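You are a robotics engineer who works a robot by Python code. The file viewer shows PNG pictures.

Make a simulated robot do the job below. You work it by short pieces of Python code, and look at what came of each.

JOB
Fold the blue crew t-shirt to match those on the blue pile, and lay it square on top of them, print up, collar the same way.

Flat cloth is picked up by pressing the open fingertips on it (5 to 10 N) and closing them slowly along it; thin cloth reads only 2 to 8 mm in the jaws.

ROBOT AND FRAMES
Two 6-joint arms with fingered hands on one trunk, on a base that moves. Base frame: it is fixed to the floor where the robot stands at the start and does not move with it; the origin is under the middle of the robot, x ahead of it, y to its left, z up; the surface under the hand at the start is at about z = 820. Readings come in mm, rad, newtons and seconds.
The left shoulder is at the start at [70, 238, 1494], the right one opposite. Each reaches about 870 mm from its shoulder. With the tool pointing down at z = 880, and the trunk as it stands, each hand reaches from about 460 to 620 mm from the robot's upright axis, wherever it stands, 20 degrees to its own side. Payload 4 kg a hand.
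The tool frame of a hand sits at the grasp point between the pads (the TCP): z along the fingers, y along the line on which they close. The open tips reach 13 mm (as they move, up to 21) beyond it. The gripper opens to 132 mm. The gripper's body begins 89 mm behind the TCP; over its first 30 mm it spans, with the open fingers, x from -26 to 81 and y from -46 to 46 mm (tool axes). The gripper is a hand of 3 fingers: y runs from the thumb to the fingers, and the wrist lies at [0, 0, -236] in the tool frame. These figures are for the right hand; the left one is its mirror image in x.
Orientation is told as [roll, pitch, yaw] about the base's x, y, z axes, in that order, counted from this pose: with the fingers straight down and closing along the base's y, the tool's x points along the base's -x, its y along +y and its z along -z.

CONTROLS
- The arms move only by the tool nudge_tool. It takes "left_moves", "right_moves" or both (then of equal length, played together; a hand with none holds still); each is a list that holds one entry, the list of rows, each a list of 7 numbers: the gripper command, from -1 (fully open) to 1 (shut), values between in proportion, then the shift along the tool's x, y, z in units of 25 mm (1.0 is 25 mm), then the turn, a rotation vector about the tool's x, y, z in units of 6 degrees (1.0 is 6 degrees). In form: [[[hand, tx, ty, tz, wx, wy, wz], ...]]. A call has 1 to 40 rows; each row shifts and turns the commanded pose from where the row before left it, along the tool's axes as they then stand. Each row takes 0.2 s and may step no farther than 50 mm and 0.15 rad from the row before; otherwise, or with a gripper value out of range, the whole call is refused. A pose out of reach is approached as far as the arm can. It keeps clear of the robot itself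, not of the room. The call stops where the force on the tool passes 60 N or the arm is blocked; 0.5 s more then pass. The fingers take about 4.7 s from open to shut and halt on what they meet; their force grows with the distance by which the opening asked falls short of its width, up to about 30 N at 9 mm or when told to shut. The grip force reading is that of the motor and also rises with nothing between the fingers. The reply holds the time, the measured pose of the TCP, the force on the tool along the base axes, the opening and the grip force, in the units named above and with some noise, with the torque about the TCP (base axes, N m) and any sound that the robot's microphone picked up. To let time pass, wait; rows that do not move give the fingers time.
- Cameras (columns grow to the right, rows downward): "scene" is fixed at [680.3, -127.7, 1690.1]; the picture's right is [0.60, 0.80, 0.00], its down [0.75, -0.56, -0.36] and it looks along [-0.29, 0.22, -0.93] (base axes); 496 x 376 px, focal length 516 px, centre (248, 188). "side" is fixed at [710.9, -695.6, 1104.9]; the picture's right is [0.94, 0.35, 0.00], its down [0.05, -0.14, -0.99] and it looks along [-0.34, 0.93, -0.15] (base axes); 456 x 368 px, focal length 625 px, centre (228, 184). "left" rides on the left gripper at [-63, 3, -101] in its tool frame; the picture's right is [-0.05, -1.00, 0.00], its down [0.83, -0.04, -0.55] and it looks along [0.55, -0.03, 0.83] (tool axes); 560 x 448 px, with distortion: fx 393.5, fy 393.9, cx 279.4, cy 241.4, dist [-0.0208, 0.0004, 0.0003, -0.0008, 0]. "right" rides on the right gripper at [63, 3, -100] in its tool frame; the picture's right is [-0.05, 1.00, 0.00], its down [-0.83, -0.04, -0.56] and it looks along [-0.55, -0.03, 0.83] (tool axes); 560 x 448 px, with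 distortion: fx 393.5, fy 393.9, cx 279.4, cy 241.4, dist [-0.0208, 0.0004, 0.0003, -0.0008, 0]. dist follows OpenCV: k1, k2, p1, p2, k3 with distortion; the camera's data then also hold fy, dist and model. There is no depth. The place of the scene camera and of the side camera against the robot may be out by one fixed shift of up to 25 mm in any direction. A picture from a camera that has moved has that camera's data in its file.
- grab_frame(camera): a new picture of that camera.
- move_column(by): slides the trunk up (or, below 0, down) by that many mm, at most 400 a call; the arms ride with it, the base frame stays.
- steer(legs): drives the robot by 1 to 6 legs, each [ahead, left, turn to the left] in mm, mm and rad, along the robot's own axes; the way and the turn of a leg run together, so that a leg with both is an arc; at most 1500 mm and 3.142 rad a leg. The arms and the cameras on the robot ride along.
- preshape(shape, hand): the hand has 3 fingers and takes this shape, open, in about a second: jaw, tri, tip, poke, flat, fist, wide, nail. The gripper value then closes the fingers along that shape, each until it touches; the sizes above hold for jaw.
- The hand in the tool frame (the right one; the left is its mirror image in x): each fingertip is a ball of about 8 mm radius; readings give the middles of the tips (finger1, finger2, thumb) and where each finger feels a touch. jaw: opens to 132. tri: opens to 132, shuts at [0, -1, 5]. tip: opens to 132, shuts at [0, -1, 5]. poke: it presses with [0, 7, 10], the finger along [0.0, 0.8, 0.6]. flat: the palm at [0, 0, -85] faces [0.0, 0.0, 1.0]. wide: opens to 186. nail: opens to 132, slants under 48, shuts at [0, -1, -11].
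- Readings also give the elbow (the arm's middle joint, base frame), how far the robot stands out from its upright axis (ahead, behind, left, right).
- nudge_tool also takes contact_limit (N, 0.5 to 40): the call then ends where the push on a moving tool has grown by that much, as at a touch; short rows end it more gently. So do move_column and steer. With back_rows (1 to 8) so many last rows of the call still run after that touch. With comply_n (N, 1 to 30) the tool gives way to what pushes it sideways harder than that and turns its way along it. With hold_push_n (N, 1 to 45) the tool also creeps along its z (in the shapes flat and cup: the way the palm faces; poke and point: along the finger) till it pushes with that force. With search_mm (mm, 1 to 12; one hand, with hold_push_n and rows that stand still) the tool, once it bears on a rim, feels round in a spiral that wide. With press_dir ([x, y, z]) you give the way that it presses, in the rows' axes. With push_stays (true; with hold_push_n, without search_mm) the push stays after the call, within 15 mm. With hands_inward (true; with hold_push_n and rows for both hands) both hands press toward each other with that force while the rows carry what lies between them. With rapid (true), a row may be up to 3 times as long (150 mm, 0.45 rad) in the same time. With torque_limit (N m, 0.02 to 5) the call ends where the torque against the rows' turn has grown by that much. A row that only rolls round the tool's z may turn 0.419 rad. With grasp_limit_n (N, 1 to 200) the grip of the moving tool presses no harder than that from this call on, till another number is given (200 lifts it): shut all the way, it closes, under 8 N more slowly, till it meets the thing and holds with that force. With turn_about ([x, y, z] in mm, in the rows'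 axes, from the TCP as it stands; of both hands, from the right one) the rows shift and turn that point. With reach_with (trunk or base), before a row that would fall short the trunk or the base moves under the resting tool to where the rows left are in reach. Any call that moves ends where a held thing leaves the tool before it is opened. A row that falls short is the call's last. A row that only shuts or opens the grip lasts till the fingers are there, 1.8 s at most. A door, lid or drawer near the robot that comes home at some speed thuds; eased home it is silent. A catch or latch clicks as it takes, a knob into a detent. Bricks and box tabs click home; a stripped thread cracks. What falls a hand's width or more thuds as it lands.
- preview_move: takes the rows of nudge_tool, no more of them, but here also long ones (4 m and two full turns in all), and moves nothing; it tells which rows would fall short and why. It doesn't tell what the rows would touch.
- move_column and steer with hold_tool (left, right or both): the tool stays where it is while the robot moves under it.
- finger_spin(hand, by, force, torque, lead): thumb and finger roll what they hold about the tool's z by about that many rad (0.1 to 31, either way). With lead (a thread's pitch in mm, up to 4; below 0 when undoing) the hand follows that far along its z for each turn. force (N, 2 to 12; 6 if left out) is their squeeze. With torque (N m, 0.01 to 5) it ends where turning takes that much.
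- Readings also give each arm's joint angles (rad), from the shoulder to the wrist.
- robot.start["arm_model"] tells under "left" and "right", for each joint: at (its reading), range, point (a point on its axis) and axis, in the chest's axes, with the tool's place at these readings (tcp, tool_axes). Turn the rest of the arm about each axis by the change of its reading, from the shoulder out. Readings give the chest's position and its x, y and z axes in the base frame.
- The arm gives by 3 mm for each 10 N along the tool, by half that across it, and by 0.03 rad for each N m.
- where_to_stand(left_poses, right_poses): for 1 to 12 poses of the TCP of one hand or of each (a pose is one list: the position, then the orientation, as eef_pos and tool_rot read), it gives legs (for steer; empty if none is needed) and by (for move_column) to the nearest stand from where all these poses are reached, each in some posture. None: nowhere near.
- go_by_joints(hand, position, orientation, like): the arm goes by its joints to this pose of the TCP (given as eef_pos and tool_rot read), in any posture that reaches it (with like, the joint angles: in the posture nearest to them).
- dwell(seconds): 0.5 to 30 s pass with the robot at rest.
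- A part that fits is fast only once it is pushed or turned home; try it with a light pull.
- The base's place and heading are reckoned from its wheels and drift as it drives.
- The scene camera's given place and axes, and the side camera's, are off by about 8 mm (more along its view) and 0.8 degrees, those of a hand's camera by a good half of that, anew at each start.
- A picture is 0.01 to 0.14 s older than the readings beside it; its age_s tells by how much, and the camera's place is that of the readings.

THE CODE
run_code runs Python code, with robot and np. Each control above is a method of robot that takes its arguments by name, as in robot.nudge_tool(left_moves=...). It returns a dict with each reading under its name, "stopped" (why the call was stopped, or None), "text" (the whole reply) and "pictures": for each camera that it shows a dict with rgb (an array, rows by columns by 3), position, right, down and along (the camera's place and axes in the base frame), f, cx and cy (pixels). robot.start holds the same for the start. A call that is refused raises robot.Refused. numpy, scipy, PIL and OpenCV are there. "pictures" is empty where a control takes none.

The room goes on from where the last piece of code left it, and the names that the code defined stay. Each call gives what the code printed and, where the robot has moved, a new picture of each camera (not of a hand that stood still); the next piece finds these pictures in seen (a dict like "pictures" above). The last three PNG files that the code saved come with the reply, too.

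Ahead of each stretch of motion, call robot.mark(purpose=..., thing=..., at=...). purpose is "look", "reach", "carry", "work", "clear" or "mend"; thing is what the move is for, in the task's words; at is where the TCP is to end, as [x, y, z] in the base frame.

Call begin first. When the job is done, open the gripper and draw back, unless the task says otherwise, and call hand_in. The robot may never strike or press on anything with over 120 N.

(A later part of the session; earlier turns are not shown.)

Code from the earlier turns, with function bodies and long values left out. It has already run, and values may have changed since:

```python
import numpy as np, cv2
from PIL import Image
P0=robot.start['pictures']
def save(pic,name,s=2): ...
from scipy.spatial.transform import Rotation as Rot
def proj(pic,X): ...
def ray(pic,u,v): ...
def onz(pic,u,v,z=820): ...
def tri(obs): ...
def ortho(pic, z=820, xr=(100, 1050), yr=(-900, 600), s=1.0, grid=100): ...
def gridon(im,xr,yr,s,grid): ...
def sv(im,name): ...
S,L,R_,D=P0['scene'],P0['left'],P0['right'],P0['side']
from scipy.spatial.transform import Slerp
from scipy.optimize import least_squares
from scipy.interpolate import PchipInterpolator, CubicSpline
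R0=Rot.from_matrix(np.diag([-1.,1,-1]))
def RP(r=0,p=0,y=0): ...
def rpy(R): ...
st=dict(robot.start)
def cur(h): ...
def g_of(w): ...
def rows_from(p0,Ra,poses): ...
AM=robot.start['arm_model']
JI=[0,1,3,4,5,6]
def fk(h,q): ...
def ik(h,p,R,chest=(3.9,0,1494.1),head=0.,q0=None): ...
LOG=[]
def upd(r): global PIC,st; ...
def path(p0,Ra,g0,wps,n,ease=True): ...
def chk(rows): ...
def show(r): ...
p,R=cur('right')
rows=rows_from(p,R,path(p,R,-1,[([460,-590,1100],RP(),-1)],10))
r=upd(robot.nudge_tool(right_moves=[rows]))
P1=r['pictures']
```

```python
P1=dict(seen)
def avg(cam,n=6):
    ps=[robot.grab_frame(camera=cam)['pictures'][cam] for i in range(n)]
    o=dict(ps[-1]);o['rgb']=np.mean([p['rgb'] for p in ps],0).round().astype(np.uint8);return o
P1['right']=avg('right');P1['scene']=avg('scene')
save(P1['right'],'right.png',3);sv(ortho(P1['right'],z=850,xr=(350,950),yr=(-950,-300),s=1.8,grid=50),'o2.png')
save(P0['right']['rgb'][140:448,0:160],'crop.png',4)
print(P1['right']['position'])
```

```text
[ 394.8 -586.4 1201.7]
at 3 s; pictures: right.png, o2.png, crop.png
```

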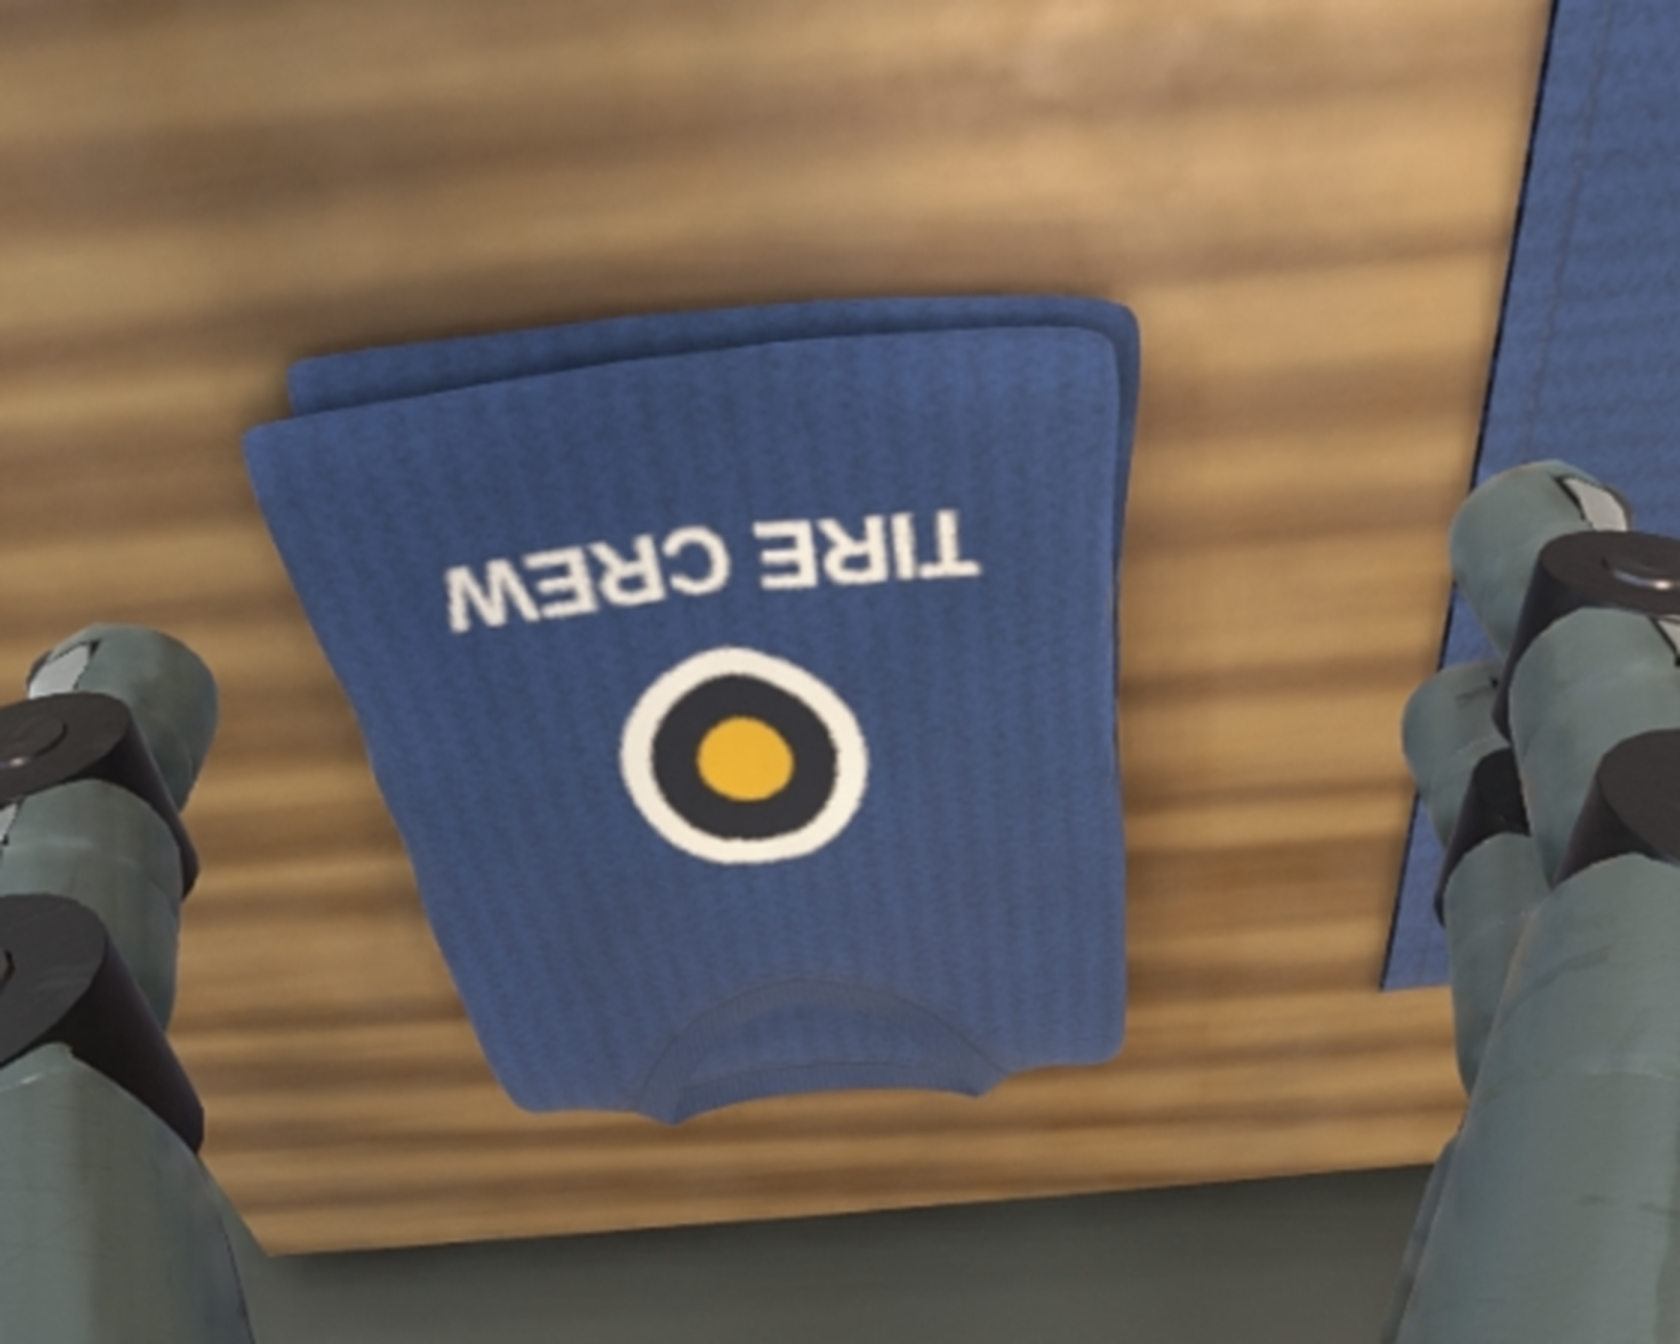

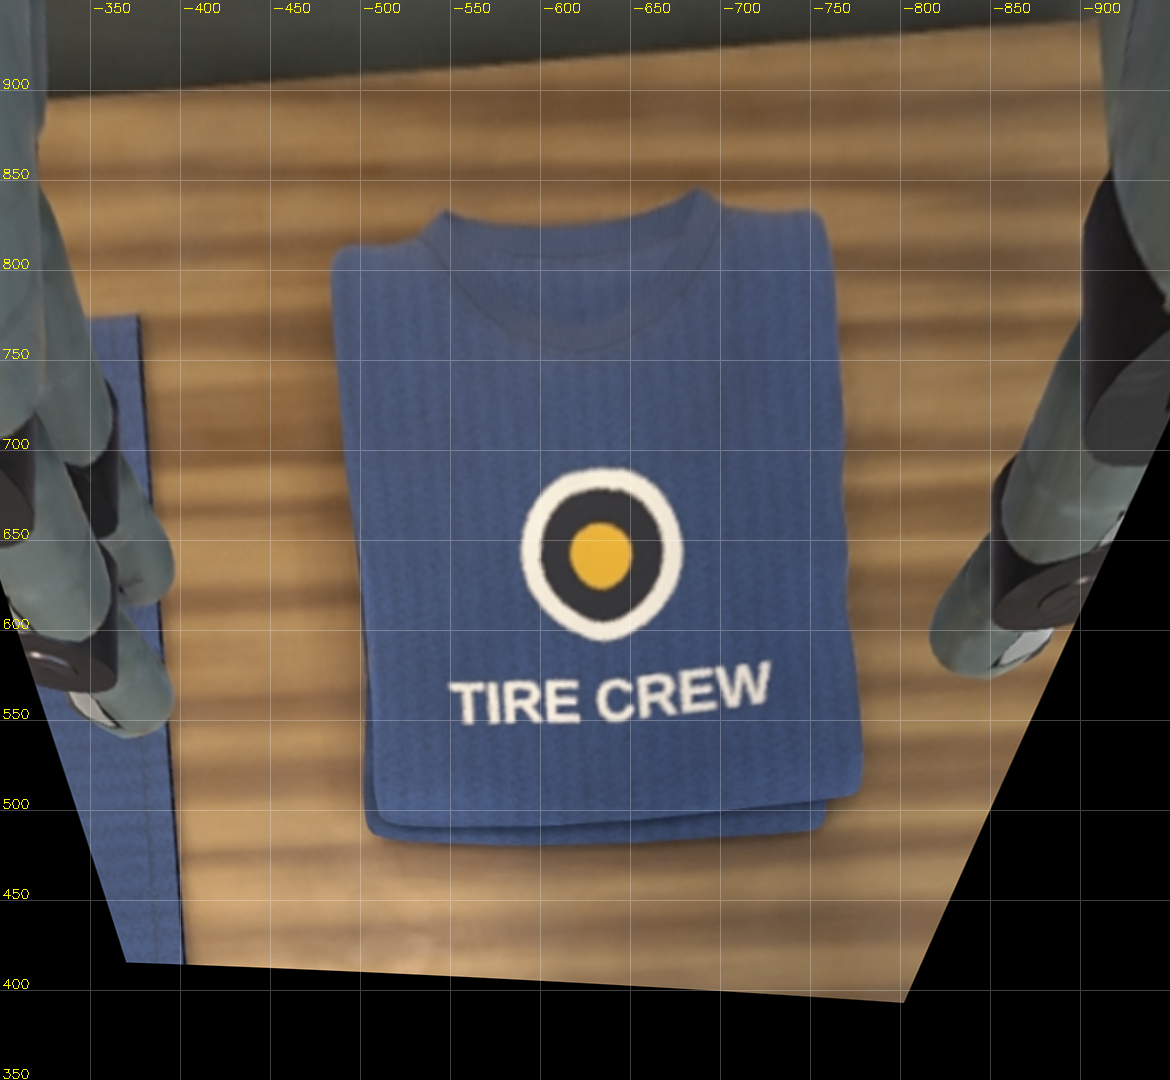

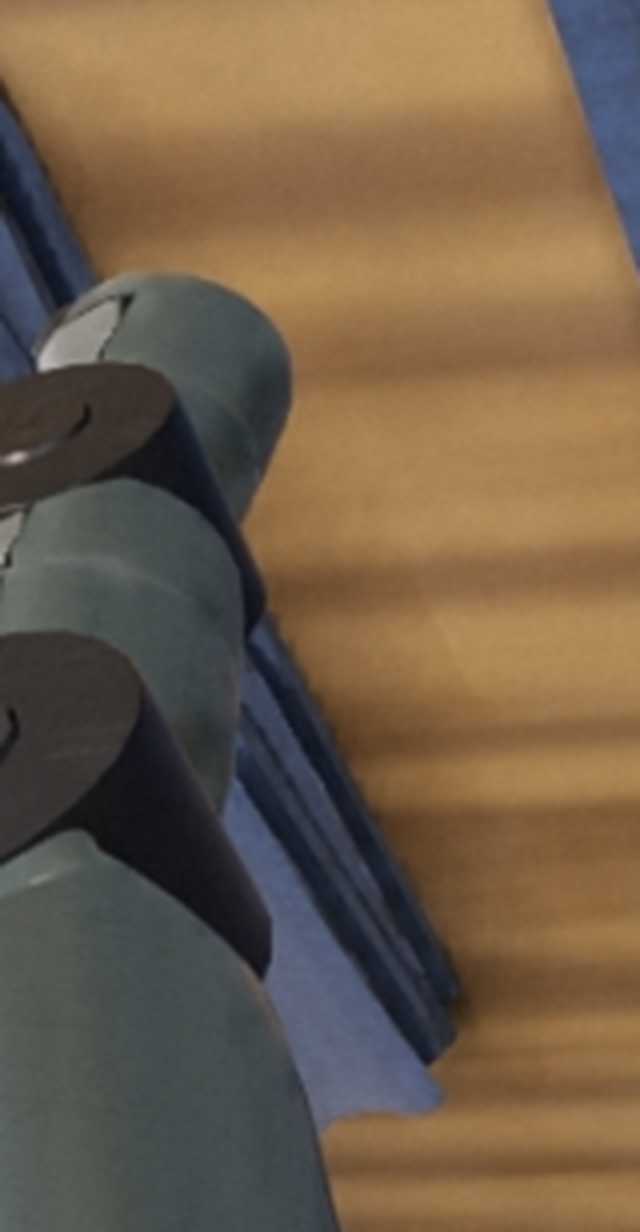

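```python
A,B=P0['right'],P1['right']
print('hem far corner',tri([(A,443/2,779/2),(B,1383/3,991/3)]))
print('pile top corner',tri([(A,442/4,140+1102/4),(B,1120/3,1058/3)]))
for z in (820,825):
    print(z,onz(A,443/2,779/2,z),onz(B,1383/3,991/3,z))
for n,u,v in [('tableFR',268,1256),('edge',1430,1163)]: print(n,onz(B,u/3,v/3,820))
for z in (845,850,855):
  print(z,[onz(B,u/3,v/3,z).round()[:2].tolist() for u,v in [(243,432),(1112,328),(1124,1060),(515,1110),(675,1124),(980,1097),(745,758)]])
save(P1['scene'],'scene.png',3);save(avg('side'),'side.png',3)
```

```text
hem far corner (array([ 806.97231719, -357.51012535,  820.73632131]), [np.float64(0.6783129886997045), np.float64(0.6783129886994703)])
pile top corner (array([ 807.15535133, -484.4555651 ,  852.25135776]), [np.float64(1.273986641010022), np.float64(1.2739866410100333)])
820 [ 806.85477144 -357.70763402  820.        ] [ 808.7491498  -356.61947929  820.        ]
825 [ 799.9667492  -356.16275035  825.        ] [ 803.32670875 -359.62944157  825.        ]
tableFR [ 987.54024951 -936.82762247  820.        ]
edge [ 939.03885552 -305.31820596  820.        ]
845 [[512.0, -779.0], [495.0, -510.0], [819.0, -480.0], [838.0, -760.0], [852.0, -687.0], [841.0, -544.0], [645.0, -634.0]]
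850 [[510.0, -776.0], [493.0, -511.0], [813.0, -481.0], [832.0, -758.0], [846.0, -686.0], [834.0, -545.0], [641.0, -633.0]]
855 [[509.0, -773.0], [492.0, -512.0], [807.0, -483.0], [826.0, -755.0], [839.0, -684.0], [828.0, -545.0], [638.0, -632.0]]
at 3 s; pictures: scene.png, side.png
```

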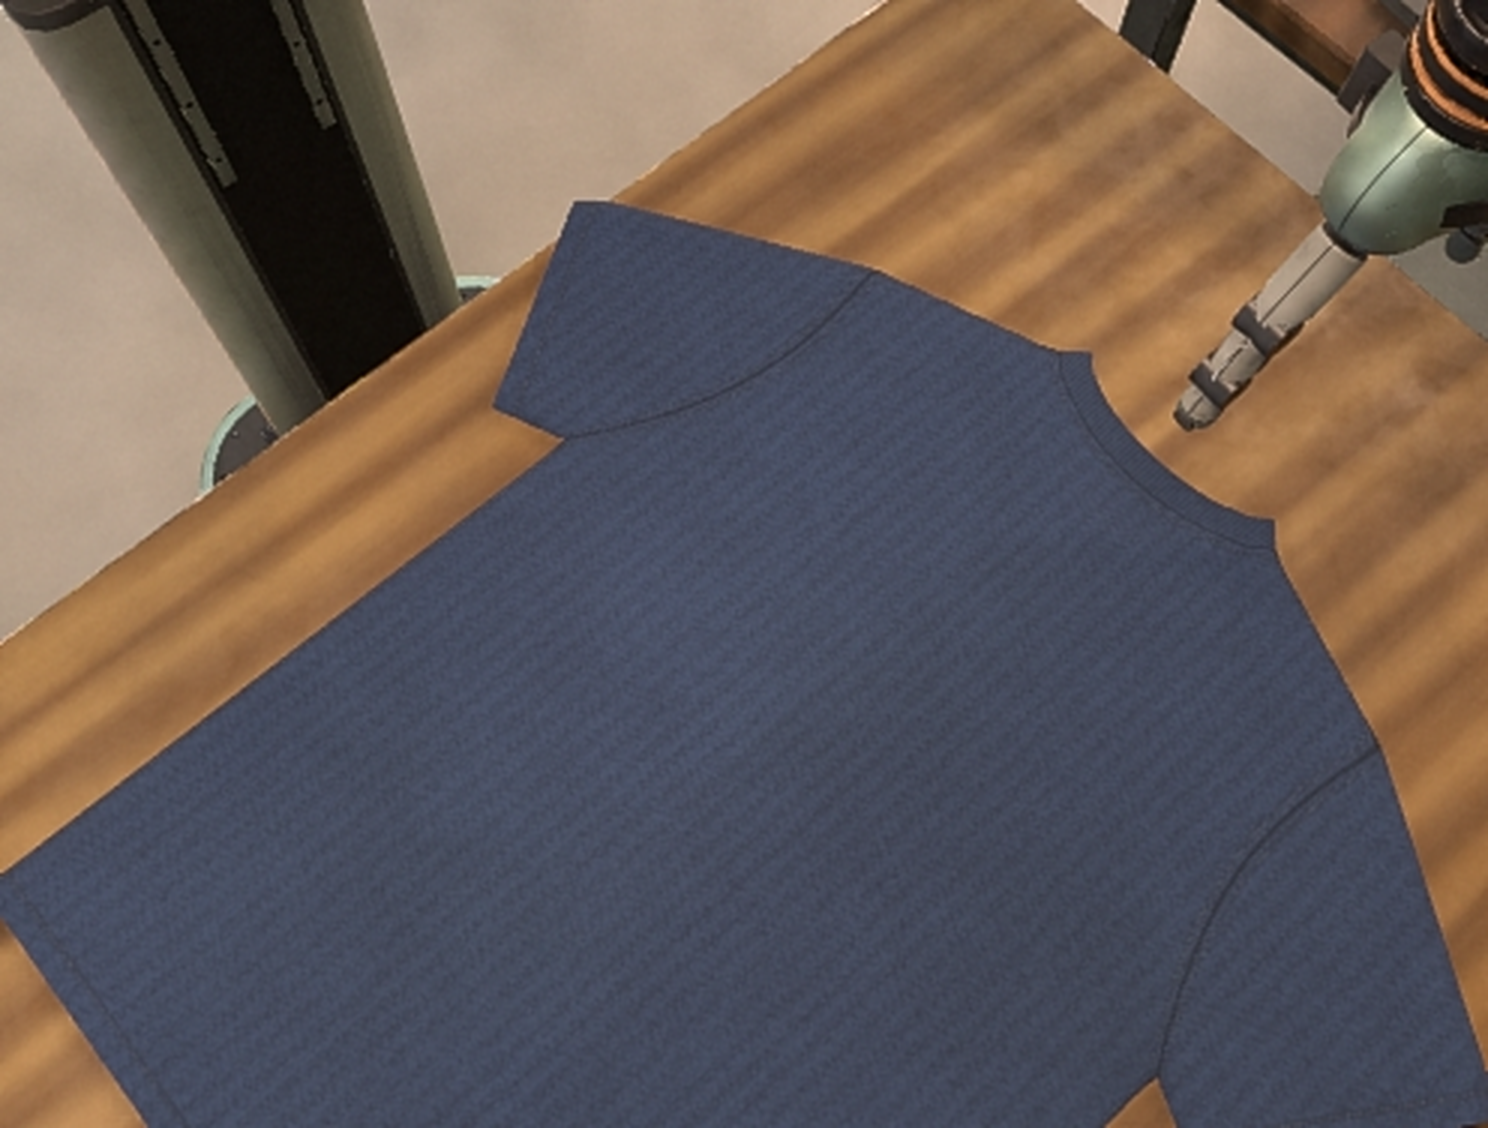

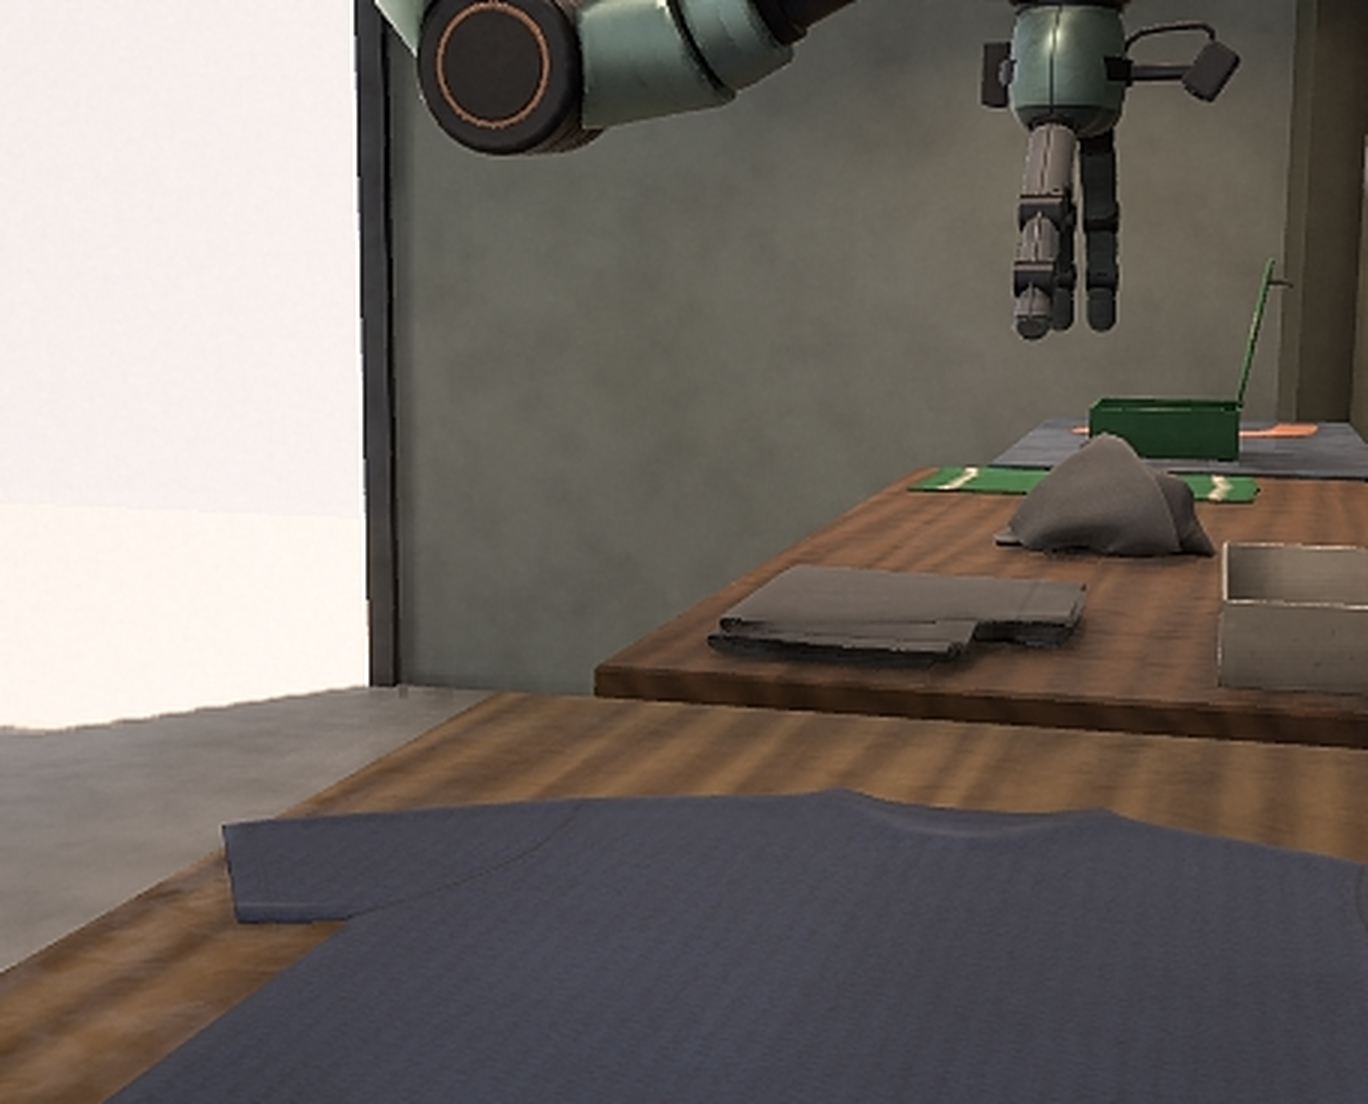

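```python
ZC=822.
# points from hand cameras (px at 2x), scene px at 3x
prs=[((1091,352),(456,374)),((1274,520),(418,47)),((563,438),(926,601)),((494,406),(938,655)),((876,269),(577,566))]
W=[onz(L,b[0]/2-.25,b[1]/2-.25,ZC) for a,b in prs];U=[np.array(a)/3-1/3 for a,b in prs]
hemA,hemB=onz(A,181/2-.25,0,ZC),onz(A,443/2-.25,779/2-.25,ZC)
def fixcam(pic,x):
    o=dict(pic);Rr=Rot.from_rotvec(x[3:6]);o['position']=pic['position']+x[:3]
    for k in('right','down','along'):o[k]=Rr.apply(pic[k])
    return o
def res(x):
    c=fixcam(S,x);r=[(onz(c,*u,ZC)-w)[:2] for u,w in zip(U,W)]
    d=(hemB-hemA)[:2];d/=np.linalg.norm(d);n=np.array([-d[1],d[0]])
    r.append([ (onz(c,u/3-1/3,v/3-1/3,ZC)-hemA)[:2]@n for u,v in [(0,913),(150,1127)]])
    # right finger tips at start
    r.append(x[:3]/15);r.append(x[3:]/0.014)
    return np.concatenate(r)
s=least_squares(res,np.zeros(6));XS=s.x;print(XS.round(3),s.fun.round(1))
SC=lambda pic:fixcam(pic,XS)
c=SC(S)
th=np.arctan2(*(hemB-hemA)[[1,0]]);print('hem angle',np.degrees(th))
pts={n:onz(c,u/3-1/3,v/3-1/3,ZC)[:2] for n,u,v in [('hemN1',0,876),('hemN2',0,913),('pitN',563,438),('cuffLowN',494,406),('tipN',577,201),('shN',876,269),('neckN',1058,351),('colN',1091,352),('colF',1274,520),('neckF',1277,550),('shF',1380,747),('pitF',1158,1075),('edge1',0,642),('edge2',890,0)]}
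pts['hemF']=hemB[:2]
TH=np.radians(4.6);eu=np.array([np.cos(TH),np.sin(TH)]);ev=np.array([-np.sin(TH),np.cos(TH)])
mid=(pts['colN']+pts['colF'])/2;O=mid+ev*((pts['hemF']-mid)@ev);print('origin',O)
for n,p in pts.items():print(n,p.round(),((p-O)@eu).round(),((p-O)@ev).round())
print('rails',tri([(c,232/3,183/3),(L,773/2,820/2)]),tri([(c,328/3,127/3),(L,857/2,822/2)]))
print('rails',tri([(c,328/3,127/3),(L,773/2,820/2)]),tri([(c,232/3,183/3),(L,857/2,822/2)]))
```

```text
[ 5.3120e+00 -1.1127e+01 -1.5330e+00 -4.0000e-03 -6.0000e-03 -0.0000e+00] [ 0.1 -0.3 -0.3 -0.2 -2.3 -0.8  2.3  0.9  0.1  0.8 -0.8  0.4  0.4 -0.7
 -0.1 -0.3 -0.4 -0. ]
hem angle 4.35806344059401
origin [ 567.66084181 -376.31002664]
hemN1 [ 322. -384.] -246.0 12.0
hemN2 [ 340. -393.] -228.0 1.0
pitN [285.  19.] -250.0 416.0
cuffLowN [242.  -4.] -295.0 398.0
tipN [148. 123.] -378.0 531.0
shN [306. 249.] -211.0 644.0
neckN [422. 304.] -91.0 690.0
colN [435. 320.] -77.0 705.0
colF [588. 333.] 77.0 706.0
neckF [603. 321.] 91.0 692.0
shF [727. 284.] 211.0 646.0
pitF [784.  62.] 251.0 420.0
edge1 [ 198. -321.] -364.0 84.0
edge2 [142. 391.] -362.0 799.0
hemF [ 804. -357.] 237.0 -0.0
rails (array([-138.71468044,  -18.60980707,  677.24598767]), [np.float64(27.348523637599307), np.float64(27.348523637599424)]) (array([ 30.57969411,   8.2369909 , 832.17855578]), [np.float64(19.07052633990857), np.float64(19.070526339908582)])
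rails (array([-50.35907951,  34.74885817, 758.16816767]), [np.float64(1.5748964502801621), np.float64(1.5748964502801388)]) (array([-47.640392  , -45.35297681, 760.46020103]), [np.float64(1.0486146108288257), np.float64(1.0486146108289185)])
at 3 s; pictures: none, as the robot has not moved
```

```python
def SH(u,v,z,O_=None):
    o=O if O_ is None else O_
    return np.r_[o+u*eu+v*ev,z]
def pose6(p,R): return [float(a) for a in p]+[float(a) for a in rpy(R)]
def prev(h,poses):
    p,R=cur(h)
    t=robot.preview_move(**{h+'_moves':[rows_from(p,R,[(a,b,-1) for a,b in poses])]})['text']
    return '\n'.join(l for l in t.split('\n') if 'fingertips' not in l)
gl=SH(-320,520,840);gr=SH(-207,36,840);print(gl,gr)
for d in (0,60,110,150):
    pl=gl-np.r_[eu*d,0];pr=gr-np.r_[eu*d,0]
    print(d,prev('left',[(gl+[0,0,50],RP(0,0,82)),(pl,RP(0,0,82))]),'|',prev('right',[(gr+[0,0,50],RP(0,0,-40)),(pr,RP(0,0,-40))]))
    print(ik('left',pl,RP(0,0,82)),ik('right',pr,RP(0,0,-40)))
for d in (0,60,110,150):
    fl=SH(320-d,520,838);fr=SH(207-d,36,838)
    try: print(d,fl.round(),fr.round(),robot.where_to_stand(left_poses=[pose6(fl,RP(0,0,105))],right_poses=[pose6(fr,RP(0,0,50))])['text'])
    except Exception as e: print(e)
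```

```text
[206.98816005 116.35133437 840.        ] [ 358.44045269 -357.02716436  840.        ]
0 left hand would fall short: row 1, 2 (row 1: the arm would meet the robot's body; short by 224.0 mm and 0.733 rad; no clear posture reaches the last pose from here; it does with the base -71.0 mm ahead and -71.0 to the left; it does with the tool turned by [-0.419, -0.314, 0.0] rad about the base axes; with reach_with the robot looks for a place from which the rows are in reach) | every row is in reach
(array([-0.58454047, -0.40143   ,  0.        ,  1.73387788, -0.35963791,
       -1.14207677,  2.92872156]), 3.981167845260847, 5.551115123125783e-17) (array([-0.12422966,  0.30429989,  0.        ,  1.41653376,  0.31358853,
       -1.30222485, -0.92032374]), 4.164840970182334e-13, 0.7049051529165502)
60 left hand would fall short: row 1, 2 (row 1: the arm would meet the robot's body; short by 224.0 mm and 0.733 rad; no clear posture reaches the last pose from here; it does with the base 0.0 mm ahead and -100.0 to the left; it does with the tool turned by [-0.419, -0.314, 0.0] rad about the base axes; with reach_with the robot looks for a place from which the rows are in reach) | every row is in reach
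(array([-0.74325045, -0.40143   ,  0.        ,  1.78662206, -0.31329271,
       -1.03697073,  2.88908803]), 13.770268654781386, 1.1102230246251565e-16) (array([-0.31248814,  0.36136603,  0.        ,  1.56784884,  0.36170595,
       -1.25819926, -0.87365189]), 3.627965523839765e-13, 0.7489307446197948)
110 left hand would fall short: row 1, 2 (row 1: the arm would meet the robot's body; short by 224.0 mm and 0.733 rad; no clear posture reaches the last pose from here; it does with the base 0.0 mm ahead and -100.0 to the left; it does with the tool turned by [-0.419, -0.314, 0.0] rad about the base axes; with reach_with the robot looks for a place from which the rows are in reach) | every row is in reach
(array([-0.87048784, -0.40143   ,  0.        ,  1.80595616, -0.27738713,
       -0.92924236,  2.86045046]), 19.232274116150194, 5.551115123125783e-17) (array([-0.46560758,  0.41078159,  0.        ,  1.66343022,  0.39454898,
       -1.19307564, -0.83280456]), 5.82034982534608e-12, 0.6863124193948966)
150 left hand would fall short: row 1, 2 (row 1: the arm would meet the robot's body; short by 224.0 mm and 0.733 rad; no clear posture reaches the last pose from here; it does with the base 0.0 mm ahead and -100.0 to the left; it does with the tool turned by [-0.419, -0.314, 0.0] rad about the base axes; with reach_with the robot looks for a place from which the rows are in reach) | every row is in reach
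(array([-0.96596362, -0.40143   ,  0.        ,  1.80404394, -0.25241314,
       -0.8316811 ,  2.84115684]), 21.80478660729163, 5.551115123125783e-17) (array([-0.58570932,  0.44916244,  0.        ,  1.72157535,  0.41346079,
       -1.1247753 , -0.80019353]), 1.0522650333953711e-13, 0.5662106796755648)
0 [845. 168. 838.] [ 771. -324.  838.] legs: None
by: None
60 [785. 163. 838.] [ 711. -329.  838.] legs: [[150.0, -75.0, 0.0], [0.0, 0.0, -0.262]]
by: -300.0
110 [735. 159. 838.] [ 661. -333.  838.] legs: [[150.0, -75.0, 0.0]]
by: -200.0
150 [695. 156. 838.] [ 622. -336.  838.] legs: [[150.0, -75.0, 0.0]]
by: -200.0
at 3 s; pictures: scene, side
```

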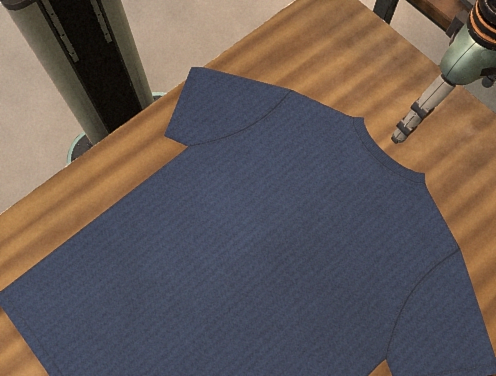

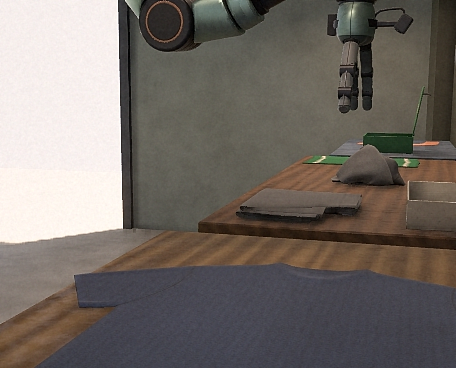

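```python
def Rv(deg): return Rot.from_rotvec(np.r_[ev,0]*np.radians(deg))   # + : fingers swing toward the robot
def testpath(h,poses,base,dz=0,head=0.,q0=None,verbose=True):
    out=[];q=q0
    for p,R in poses:
        q,e,mg=ik(h,p,R,chest=(base[0]+4,base[1],1494+dz),head=head,q0=q);out.append((e,mg))
        if verbose: print(h,np.round(p),q[JI].round(2),round(e,1),round(mg,2))
    return out
def prev_at(h,poses,base,dz=0,head=0.):
    # preview as if the robot stood at base/head/dz: move the poses into the present stand
    bx,by,bh=st['robot x, y, heading'];cz=st['chest position'][2]
    Rz=Rot.from_euler('z',bh-head);out=[]
    for p,R in poses:
        q=Rz.apply(np.array(p,float)-[base[0],base[1],0])+[bx,by,cz-(1494+dz)];out.append((q,Rz*R))
    return prev(h,out)
d=120
YL,YR=-97.5,-20.4
def fold1(d,tilt=35):
    Lp=[(SH(-324,516,880),RP(0,0,YL)),(SH(-324,516,838),RP(0,0,YL)),(SH(-305-d,512,855),RP(0,0,YL))]
    Rp=[(SH(-218,36,880),RP(0,0,YR)),(SH(-218,36,838),RP(0,0,YR)),(SH(-209-d,55,855),RP(0,0,YR))]
    for a in (45,90,135,175):
        a_=np.radians(a)
        Lp.append((SH(-135-d-160*np.cos(a_),512,838+145*np.sin(a_)),Rv(tilt*a/175)*RP(0,0,YL)))
        Rp.append((SH(-135-d-72*np.cos(a_),55,838+65*np.sin(a_)),Rv(tilt*a/175)*RP(0,0,YR)))
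    return Lp,Rp
Lp,Rp=fold1(d)
for base in [(0,-120),(70,-120)]:
    print(base);testpath('left',Lp,base);testpath('right',Rp,base)
    print(prev_at('left',Lp,base));print(prev_at('right',Rp,base))
print('far')
for base,dz in [((70,-120),-250),((70,-120),-300),((120,-120),-150)]:
    testpath('left',[(SH(324-d,516,836),RP(0,0,-73.4))],base,dz);testpath('right',[(SH(218-d,36,836),RP(0,0,29.6))],base,dz)
```

```text
(0, -120)
left [203. 112. 880.] [-0.64 -0.02  1.97 -0.02 -1.33 -0.14] 0.0 0.38
left [203. 112. 838.] [-0.59 -0.02  1.81 -0.02 -1.22 -0.14] 0.0 0.38
left [103. 100. 855.] [-0.89 -0.08  1.96 -0.06 -1.07 -0.16] 0.0 0.26
left [160. 105. 941.] [-0.71 -0.06  2.19 -0.04 -1.64 -0.17] 0.0 0.32
left [272. 114. 983.] [-0.26  0.01  1.99  0.05 -2.01 -0.11] 16.9 0.0
left [385. 123. 941.] [ 0.25  0.03  1.29  0.07 -2.01 -0.13] 0.2 0.0
left [431. 126. 851.] [ 0.74  0.03  0.19  0.05 -1.49 -0.18] 24.9 0.15
right [ 347. -358.  880.] [-0.2   0.    1.68  0.   -1.48 -1.21] 0.0 0.4
right [ 347. -358.  838.] [-0.17  0.    1.51  0.   -1.35 -1.21] 0.0 0.4
right [ 235. -348.  855.] [-0.52 -0.04  1.83 -0.03 -1.31 -1.22] 0.0 0.37
right [ 258. -346.  884.] [-0.36 -0.05  1.81 -0.06 -1.61 -1.23] 0.0 0.35
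right [ 309. -342.  903.] [-0.1  -0.06  1.62 -0.09 -1.83 -1.22] 0.0 0.17
right [ 360. -338.  884.] [ 0.2  -0.06  1.16 -0.09 -1.84 -1.19] 0.0 0.17
right [ 381. -336.  844.] [ 0.68 -0.05  0.19 -0.06 -1.48 -1.15] 0.4 0.15
left hand would fall short: row 5, 6, 7 (row 5: joint 5 at its end (1 is at the shoulder); short by 21.0 mm and 0.035 rad; the last pose is in reach with the trunk moved by -50.0 mm; with reach_with the robot looks for a place from which the rows are in reach)
every row is in reach
(70, -120)
left [203. 112. 880.] [-0.85 -0.03  2.04 -0.02 -1.2  -0.14] 0.0 0.31
left [203. 112. 838.] [-0.78 -0.02  1.87 -0.02 -1.1  -0.14] 0.0 0.37
left [103. 100. 855.] [-1.06 -0.08  1.95 -0.05 -0.89 -0.17] 0.0 0.09
left [160. 105. 941.] [-0.95 -0.07  2.26 -0.04 -1.47 -0.18] 0.0 0.21
left [272. 114. 983.] [-0.46  0.01  2.16  0.04 -2.01 -0.11] 3.9 0.0
left [385. 123. 941.] [ 0.01  0.04  1.55  0.08 -2.01 -0.12] 13.9 0.0
left [431. 126. 851.] [ 0.42  0.03  0.67  0.06 -1.71 -0.17] 0.0 0.3
right [ 347. -358.  880.] [-0.42  0.    1.85  0.   -1.43 -1.21] 0.0 0.4
right [ 347. -358.  838.] [-0.38  0.    1.68  0.   -1.31 -1.21] 0.0 0.4
right [ 235. -348.  855.] [-0.72 -0.04  1.92 -0.03 -1.2  -1.23] 0.0 0.36
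right [ 258. -346.  884.] [-0.57 -0.06  1.94 -0.07 -1.53 -1.24] 0.0 0.34
right [ 309. -342.  903.] [-0.32 -0.08  1.81 -0.11 -1.81 -1.24] 0.0 0.2
right [ 360. -338.  884.] [-0.03 -0.07  1.44 -0.11 -1.88 -1.21] 0.0 0.13
right [ 381. -336.  844.] [ 0.21 -0.06  0.95 -0.09 -1.78 -1.17] 0.0 0.23
left hand would fall short: row 6, 7 (row 6: joint 5 at its end (1 is at the shoulder); short by 121.0 mm and 0.157 rad; another posture of the arm reaches the last pose; with reach_with the robot looks for a place from which the rows are in reach)
every row is in reach
far
left [730. 154. 836.] [ 0.92  0.06  0.73  0.04 -1.66  0.24] 0.0 0.35
right [ 662. -333.  836.] [ 0.63 -0.06  1.25 -0.05 -1.88 -2.07] 0.0 0.12
left [730. 154. 836.] [ 0.94  0.07  0.86  0.04 -1.8   0.24] 0.0 0.21
right [ 662. -333.  836.] [ 0.68 -0.06  1.33 -0.05 -2.01 -2.07] 1.4 0.0
left [730. 154. 836.] [ 0.68  0.07  0.84  0.05 -1.53  0.25] 0.0 0.47
right [ 662. -333.  836.] [ 0.41 -0.06  1.28 -0.05 -1.69 -2.07] 0.0 0.31
at 3 s; pictures: scene, side
```

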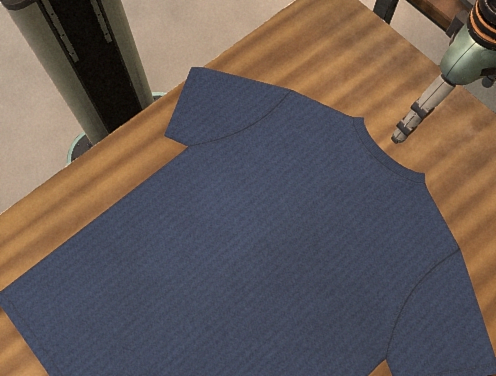

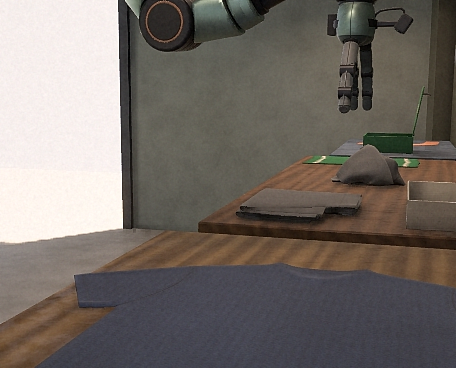

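```python
G={'left':-1.,'right':-1.}
def both(wl,wr,n,ease=True,check=True,**kw):
    a={}
    for h,w in(('left',wl),('right',wr)):
        if w is None: continue
        p,R=cur(h);rows=rows_from(p,R,path(p,R,G[h],w,n,ease));a[h+'_moves']=[rows]
        c=chk(rows);assert c[0]<50 and c[1]<0.15,(h,c)
    if check:
        t=robot.preview_move(**a)['text']
        if 'fall short' in t: print(t);raise RuntimeError('short')
    r=upd(robot.nudge_tool(**a,**kw))
    for h,w in(('left',wl),('right',wr)):
        if w is not None:G[h]=w[-1][2]
    show(r);return r
pl=SH(-324,516,885);pr=SH(-218,36,885)
robot.mark(purpose='reach',thing='blue t-shirt: near sleeve and near hem corner',at=pl.round().tolist())
r=upd(robot.steer(legs=[[70,-120,0]]));show(r);print(r['robot x, y, heading'])
g40=g_of(40)
wl=[(pl+[25,5,70],RP(0,0,YL*0.88),g40),(pl,RP(0,0,YL),g40)]
wr=[(pr+[15,-30,60],RP(0,0,YR*0.88),g40),(pr,RP(0,0,YR),g40)]
r=both(wl,wr,22);print(r['text'])
```

```text
stopped: None t 5.2
left [628.8, 148.5, 1101.8] [0.1 0.2 0. ] F [-0.2, -0.3, 0.0] w 132.0 gf 0.0
right [530.4, -711.8, 1100.1] [0.1 0.2 0. ] F [-0.7, 0.3, -0.1] w 132.0 gf 0.1
[67.6, -121.2, 0.002]
left hand would fall short: row 1, 2, 3, 4, 5, 6, 7, 8, 13, 14, 15, 16, 17, 18, 19, 20, 21, 22 (row 1: joint 5 at its end (1 is at the shoulder); short by 10.0 mm and 0.017 rad; another posture of the arm reaches the last pose; with reach_with the robot looks for a place from which the rows are in reach)
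left fingertips at the last pose, as now bent (base frame): [[274.0, 92.0, 880.0], [277.0, 116.0, 880.0], [128.0, 124.0, 881.0]]
right fingertips at the last pose, as now bent (base frame): [[362.0, -284.0, 880.0], [384.0, -292.0, 880.0], [321.0, -428.0, 881.0]]
Traceback (most recent call last):
  File "code10", line 22, in <module>
    r=both(wl,wr,22);print(r['text'])
  File "code10", line 11, in both
    if 'fall short' in t: print(t);raise RuntimeError('short')
                                   ^^^^^^^^^^^^^^^^^^^^^^^^^^^
RuntimeError: short
at 5 s; pictures: scene, right, left, side
```

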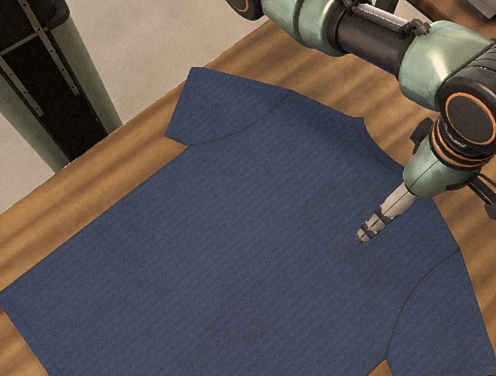

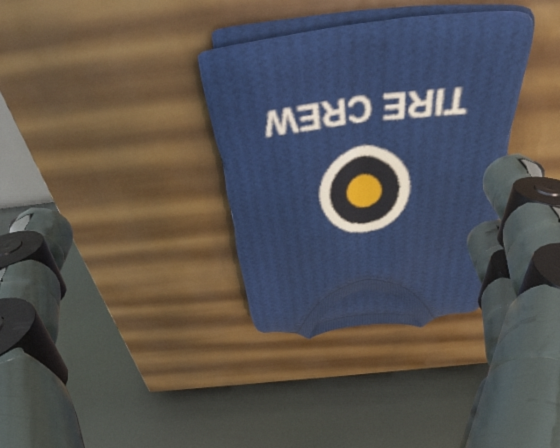

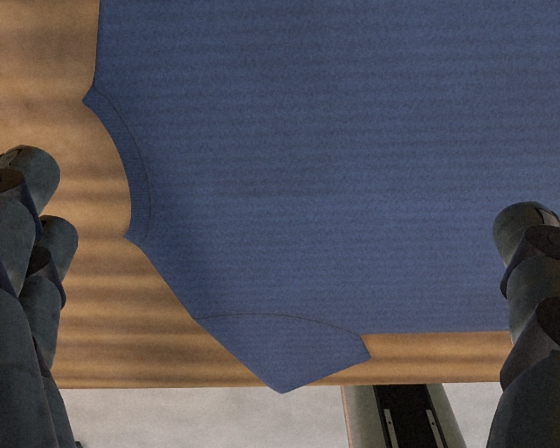

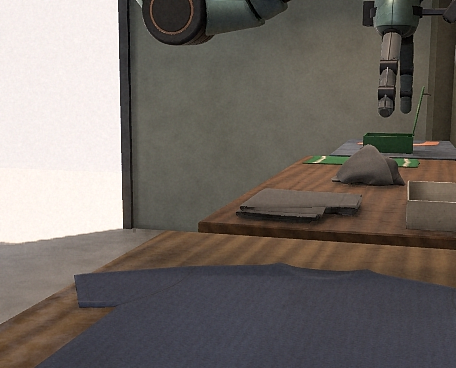

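```python
P2=dict(seen);P2['right']=avg('right')
C=P2['right']
def centroid(pic):
    im=pic['rgb'].astype(int);m=(im[...,0]>190)&(im[...,1]>140)&(im[...,2]<100)&(im[...,0]-im[...,2]>130)
    n,l,s_,c=cv2.connectedComponentsWithStats(m.astype(np.uint8));i=1+np.argmax(s_[1:,4]);return c[i]
print(tri([(B,*centroid(B)),(C,*centroid(C))]))
print('table corner',tri([(B,268/3,1256/3),(C,149,391)]))
print('collar tip R',tri([(B,675/3,1124/3),(C,308,338)]),'collar tip L',tri([(B,980/3,1097/3),(C,424,327)]))
print('fold corner R',tri([(B,243/3,432/3),(C,197,55)]))
def chest():
    b=st['robot x, y, heading'];return np.array(st['chest position'],float),b[2]
def ikpath(h,poses,verbose=False):
    c,hd=chest();q=np.array(st[h+'_joint angles']);bad=[];mm=9
    for i,ps in enumerate(poses):
        q,e,mg=ik(h,ps[0],ps[1],chest=c,head=hd,q0=q);mm=min(mm,mg)
        if verbose:print(i,np.round(ps[0]),q[JI].round(2),round(e,1))
        if e>1:bad.append((i+1,round(e)))
    return bad,round(mm,2)
p,R=cur('left')
wl=[(np.array([470,138,1000.]),RP(0,-6,YL*0.42),g_of(90)),(pl+[40,3,25],RP(0,0,YL*0.9),g40),(pl,RP(0,0,YL),g40)]
ps=path(p,R,-1,wl,22);print(ikpath('left',ps,True))
print(robot.preview_move(left_moves=[rows_from(p,R,ps)])['text'])
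```

```text
(array([ 643.64028897, -633.55032641,  848.04017995]), [np.float64(0.8725613516986602), np.float64(0.8725613516985382)])
table corner (array([ 997.2296906 , -942.64541833,  813.63434104]), [np.float64(0.11705450367497607), np.float64(0.11705450367493817)])
collar tip R (array([ 867.67449916, -690.16982175,  833.28434845]), [np.float64(0.2811313636024676), np.float64(0.281131363602307)]) collar tip L (array([ 839.68960075, -543.98965165,  847.299922  ]), [np.float64(1.208335004270504), np.float64(1.2083350042706535)])
fold corner R (array([ 513.20745848, -779.27389858,  843.2405442 ]), [np.float64(0.7618380578241251), np.float64(0.7618380578238813)])
0 [ 619.  148. 1094.] [ 0.49  0.09  1.5   0.09 -1.99  1.52] 0.0
1 [ 607.  147. 1086.] [ 0.44  0.1   1.55  0.1  -1.98  1.47] 0.0
2 [ 593.  147. 1076.] [ 0.38  0.1   1.61  0.11 -1.97  1.41] 0.0
3 [ 578.  146. 1064.] [ 0.32  0.11  1.66  0.13 -1.95  1.35] 0.0
4 [ 560.  145. 1053.] [ 0.25  0.12  1.72  0.15 -1.93  1.28] 0.0
5 [ 541.  143. 1040.] [ 0.17  0.13  1.78  0.17 -1.9   1.2 ] 0.0
6 [ 520.  142. 1027.] [ 0.09  0.14  1.84  0.19 -1.86  1.12] 0.0
7 [ 497.  140. 1014.] [ 0.    0.16  1.89  0.21 -1.82  1.04] 0.0
8 [ 474.  138. 1002.] [-0.09  0.17  1.94  0.24 -1.77  0.95] 0.0
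9 [449. 136. 990.] [-0.16  0.17  1.98  0.23 -1.74  0.86] 0.0
10 [423. 134. 979.] [-0.24  0.16  2.02  0.22 -1.71  0.76] 0.0
11 [397. 131. 970.] [-0.32  0.15  2.05  0.19 -1.68  0.67] 0.0
12 [371. 128. 960.] [-0.4   0.13  2.09  0.17 -1.64  0.57] 0.0
13 [345. 125. 951.] [-0.48  0.11  2.11  0.14 -1.6   0.47] 0.0
14 [321. 123. 943.] [-0.55  0.09  2.13  0.11 -1.56  0.37] 0.0
15 [298. 120. 934.] [-0.62  0.07  2.14  0.08 -1.51  0.27] 0.0
16 [276. 118. 925.] [-0.68  0.04  2.14  0.05 -1.45  0.18] 0.0
17 [257. 116. 917.] [-0.73  0.02  2.13  0.02 -1.4   0.1 ] 0.0
18 [240. 115. 908.] [-0.77  0.01  2.12  0.   -1.35  0.03] 0.0
19 [226. 114. 900.] [-0.81  0.    2.1   0.   -1.29 -0.04] 0.0
20 [213. 113. 892.] [-0.84 -0.    2.08 -0.   -1.25 -0.09] 0.0
21 [203. 112. 885.] [-0.86 -0.01  2.06 -0.01 -1.21 -0.14] 0.0
([], 0.01)
every row is in reach
left fingertips at the last pose, as now bent (base frame): [[274.0, 92.0, 880.0], [277.0, 116.0, 880.0], [128.0, 123.0, 881.0]]
at 5 s; pictures: scene, side
```

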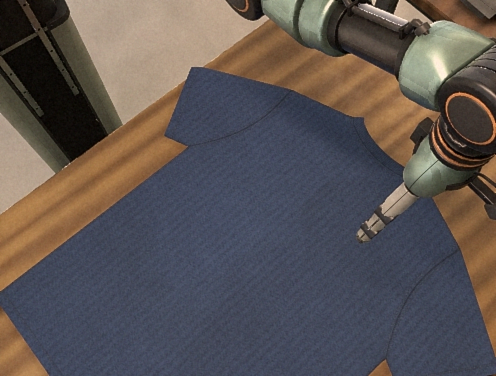

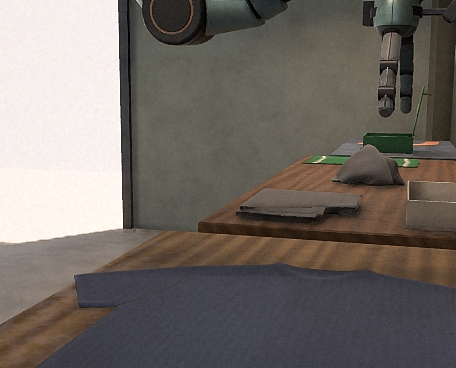

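```python
r=both(wl,wr,22);print(r['text'])
```

```text
stopped: None t 10.7
left [201.7, 113.4, 884.8] [  0.1  -0.3 -97.4] F [0.2, 0.2, 0.2] w 40.3 gf 0.0
right [347.4, -358.3, 885.4] [ -0.1   0.  -20.1] F [-0.3, 0.0, 0.2] w 39.6 gf 0.0
time: 10.7
left_eef_pos: [201.7, 113.4, 884.8]
left_tool_rot: [0.002, -0.005, -1.7]
left_contact_force: [0.2, 0.2, 0.2]
left_torque: [-0.03, 0.03, 0.01]
left_grip_width: 40.3
left_grasp_force: 0.0
left_shape: jaw
left_fingertips: [[-12.1, 28.1, 4.8], [11.7, 27.8, 6.2], [0.0, -29.3, 3.4]]
left_joint angles: [-0.857, -0.01, 0.0, 2.063, -0.002, -1.204, -0.138]
left_elbow: [-83.0, 113.0, 1262.0]
right_eef_pos: [347.4, -358.3, 885.4]
right_tool_rot: [-0.002, 0.0, -0.351]
right_contact_force: [-0.3, 0.0, 0.2]
right_torque: [0.01, -0.05, 0.0]
right_grip_width: 39.6
right_grasp_force: 0.0
right_shape: jaw
right_fingertips: [[12.0, 27.7, 4.8], [-11.8, 28.2, 4.5], [-0.6, -28.8, 3.6]]
right_joint angles: [-0.417, -0.003, 0.0, 1.869, -0.005, -1.452, -1.22]
right_elbow: [38.0, -358.0, 1189.0]
left joints allow a turn about the tool's z of: [2.793, -3.142]
right joints allow a turn about the tool's z of: [4.189, -1.745]
trunk travel left (down, up): [-940.0, 0.0]
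robot x, y, heading: [67.4, -121.0, 0.002]
stands out: [320.0, 270.0, 290.0, 300.0]
chest position: [70.5, -121.3, 1494.1]
chest axes: [[1.0, 0.0013, 0.0], [-0.0013, 1.0, 0.0001], [0.0, -0.0001, 1.0]]
at 11 s; pictures: scene, right, left, side
```

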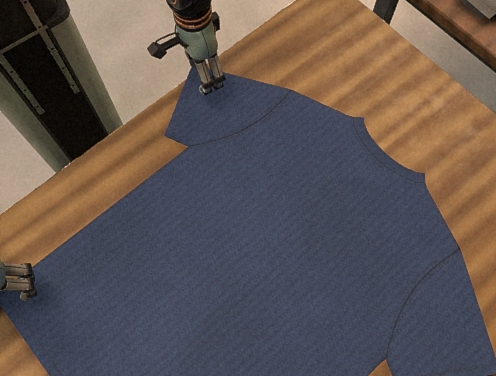

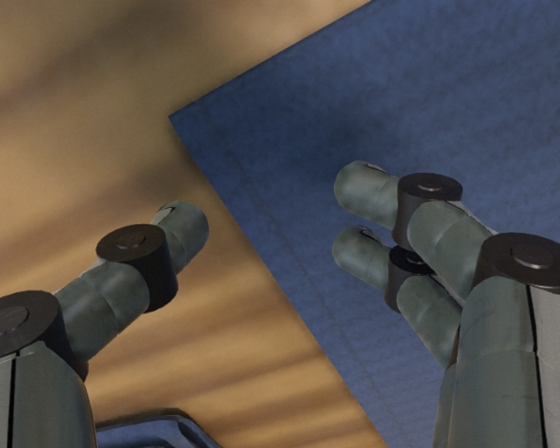

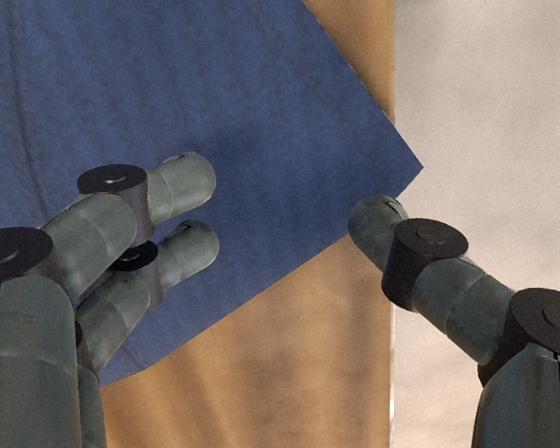

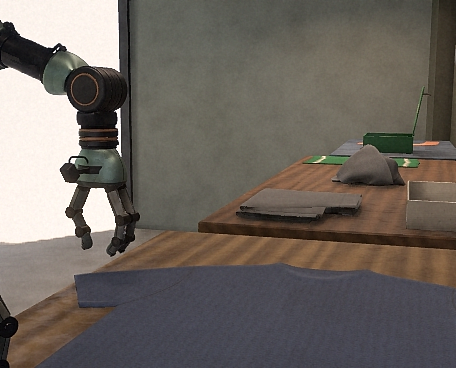

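```python
P3=dict(seen)
def uv(p,O_=None):
    o=O if O_ is None else O_
    return np.array([(p[:2]-o)@eu,(p[:2]-o)@ev])
def tips(h):
    p,R=cur(h);return p+R.apply(np.array(st[h+'_fingertips']))
print('hem corner',uv(onz(P3['right'],168.5,117,ZC)),'side',uv(onz(P3['right'],372,0,ZC)),'hem',uv(onz(P3['right'],386,447,ZC)))
print('sleeve tip',uv(onz(P3['left'],424,167,ZC)),'table edge',uv(onz(P3['left'],395,50,820)),uv(onz(P3['left'],391,400,820)),'cuff',uv(onz(P3['left'],304,0,ZC)),'top',uv(onz(P3['left'],150,366,ZC)))
for h in('left','right'): print(h,[uv(t).round(1) for t in tips(h)],proj(P3[h],tips(h)).round())
print(tri([(P3['left'],424,167),(P2['left'],281,393)]))
```

```text
hem corner [-254.60618575    1.81484555] side [-254.83161254   91.6882131 ] hem [30.75855133 -1.95816726]
sleeve tip [-387.35380493  533.59659894] table edge [-375.07698553  483.98400335] [-373.15201617  705.90673744] cuff [-342.47768517  462.14625664] top [-221.63653171  643.59807378]
left [array([-300.5,  499.8]), array([-295.9,  523.1]), array([-354.2,  523.6])] [[188. 181. 115.]
 [195. 245. 129.]
 [375. 227. 122.]]
right [array([-217.4,   65.8]), array([-195.6,   56.3]), array([-229.6,    9.2])] [[373. 185. 116.]
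 [369. 252. 129.]
 [190. 232. 124.]]
(array([138.37774787, 124.04939833, 816.0580333 ]), [np.float64(3.1045587417654397), np.float64(3.104558741765385)])
at 11 s; pictures: none, as the robot has not moved
```

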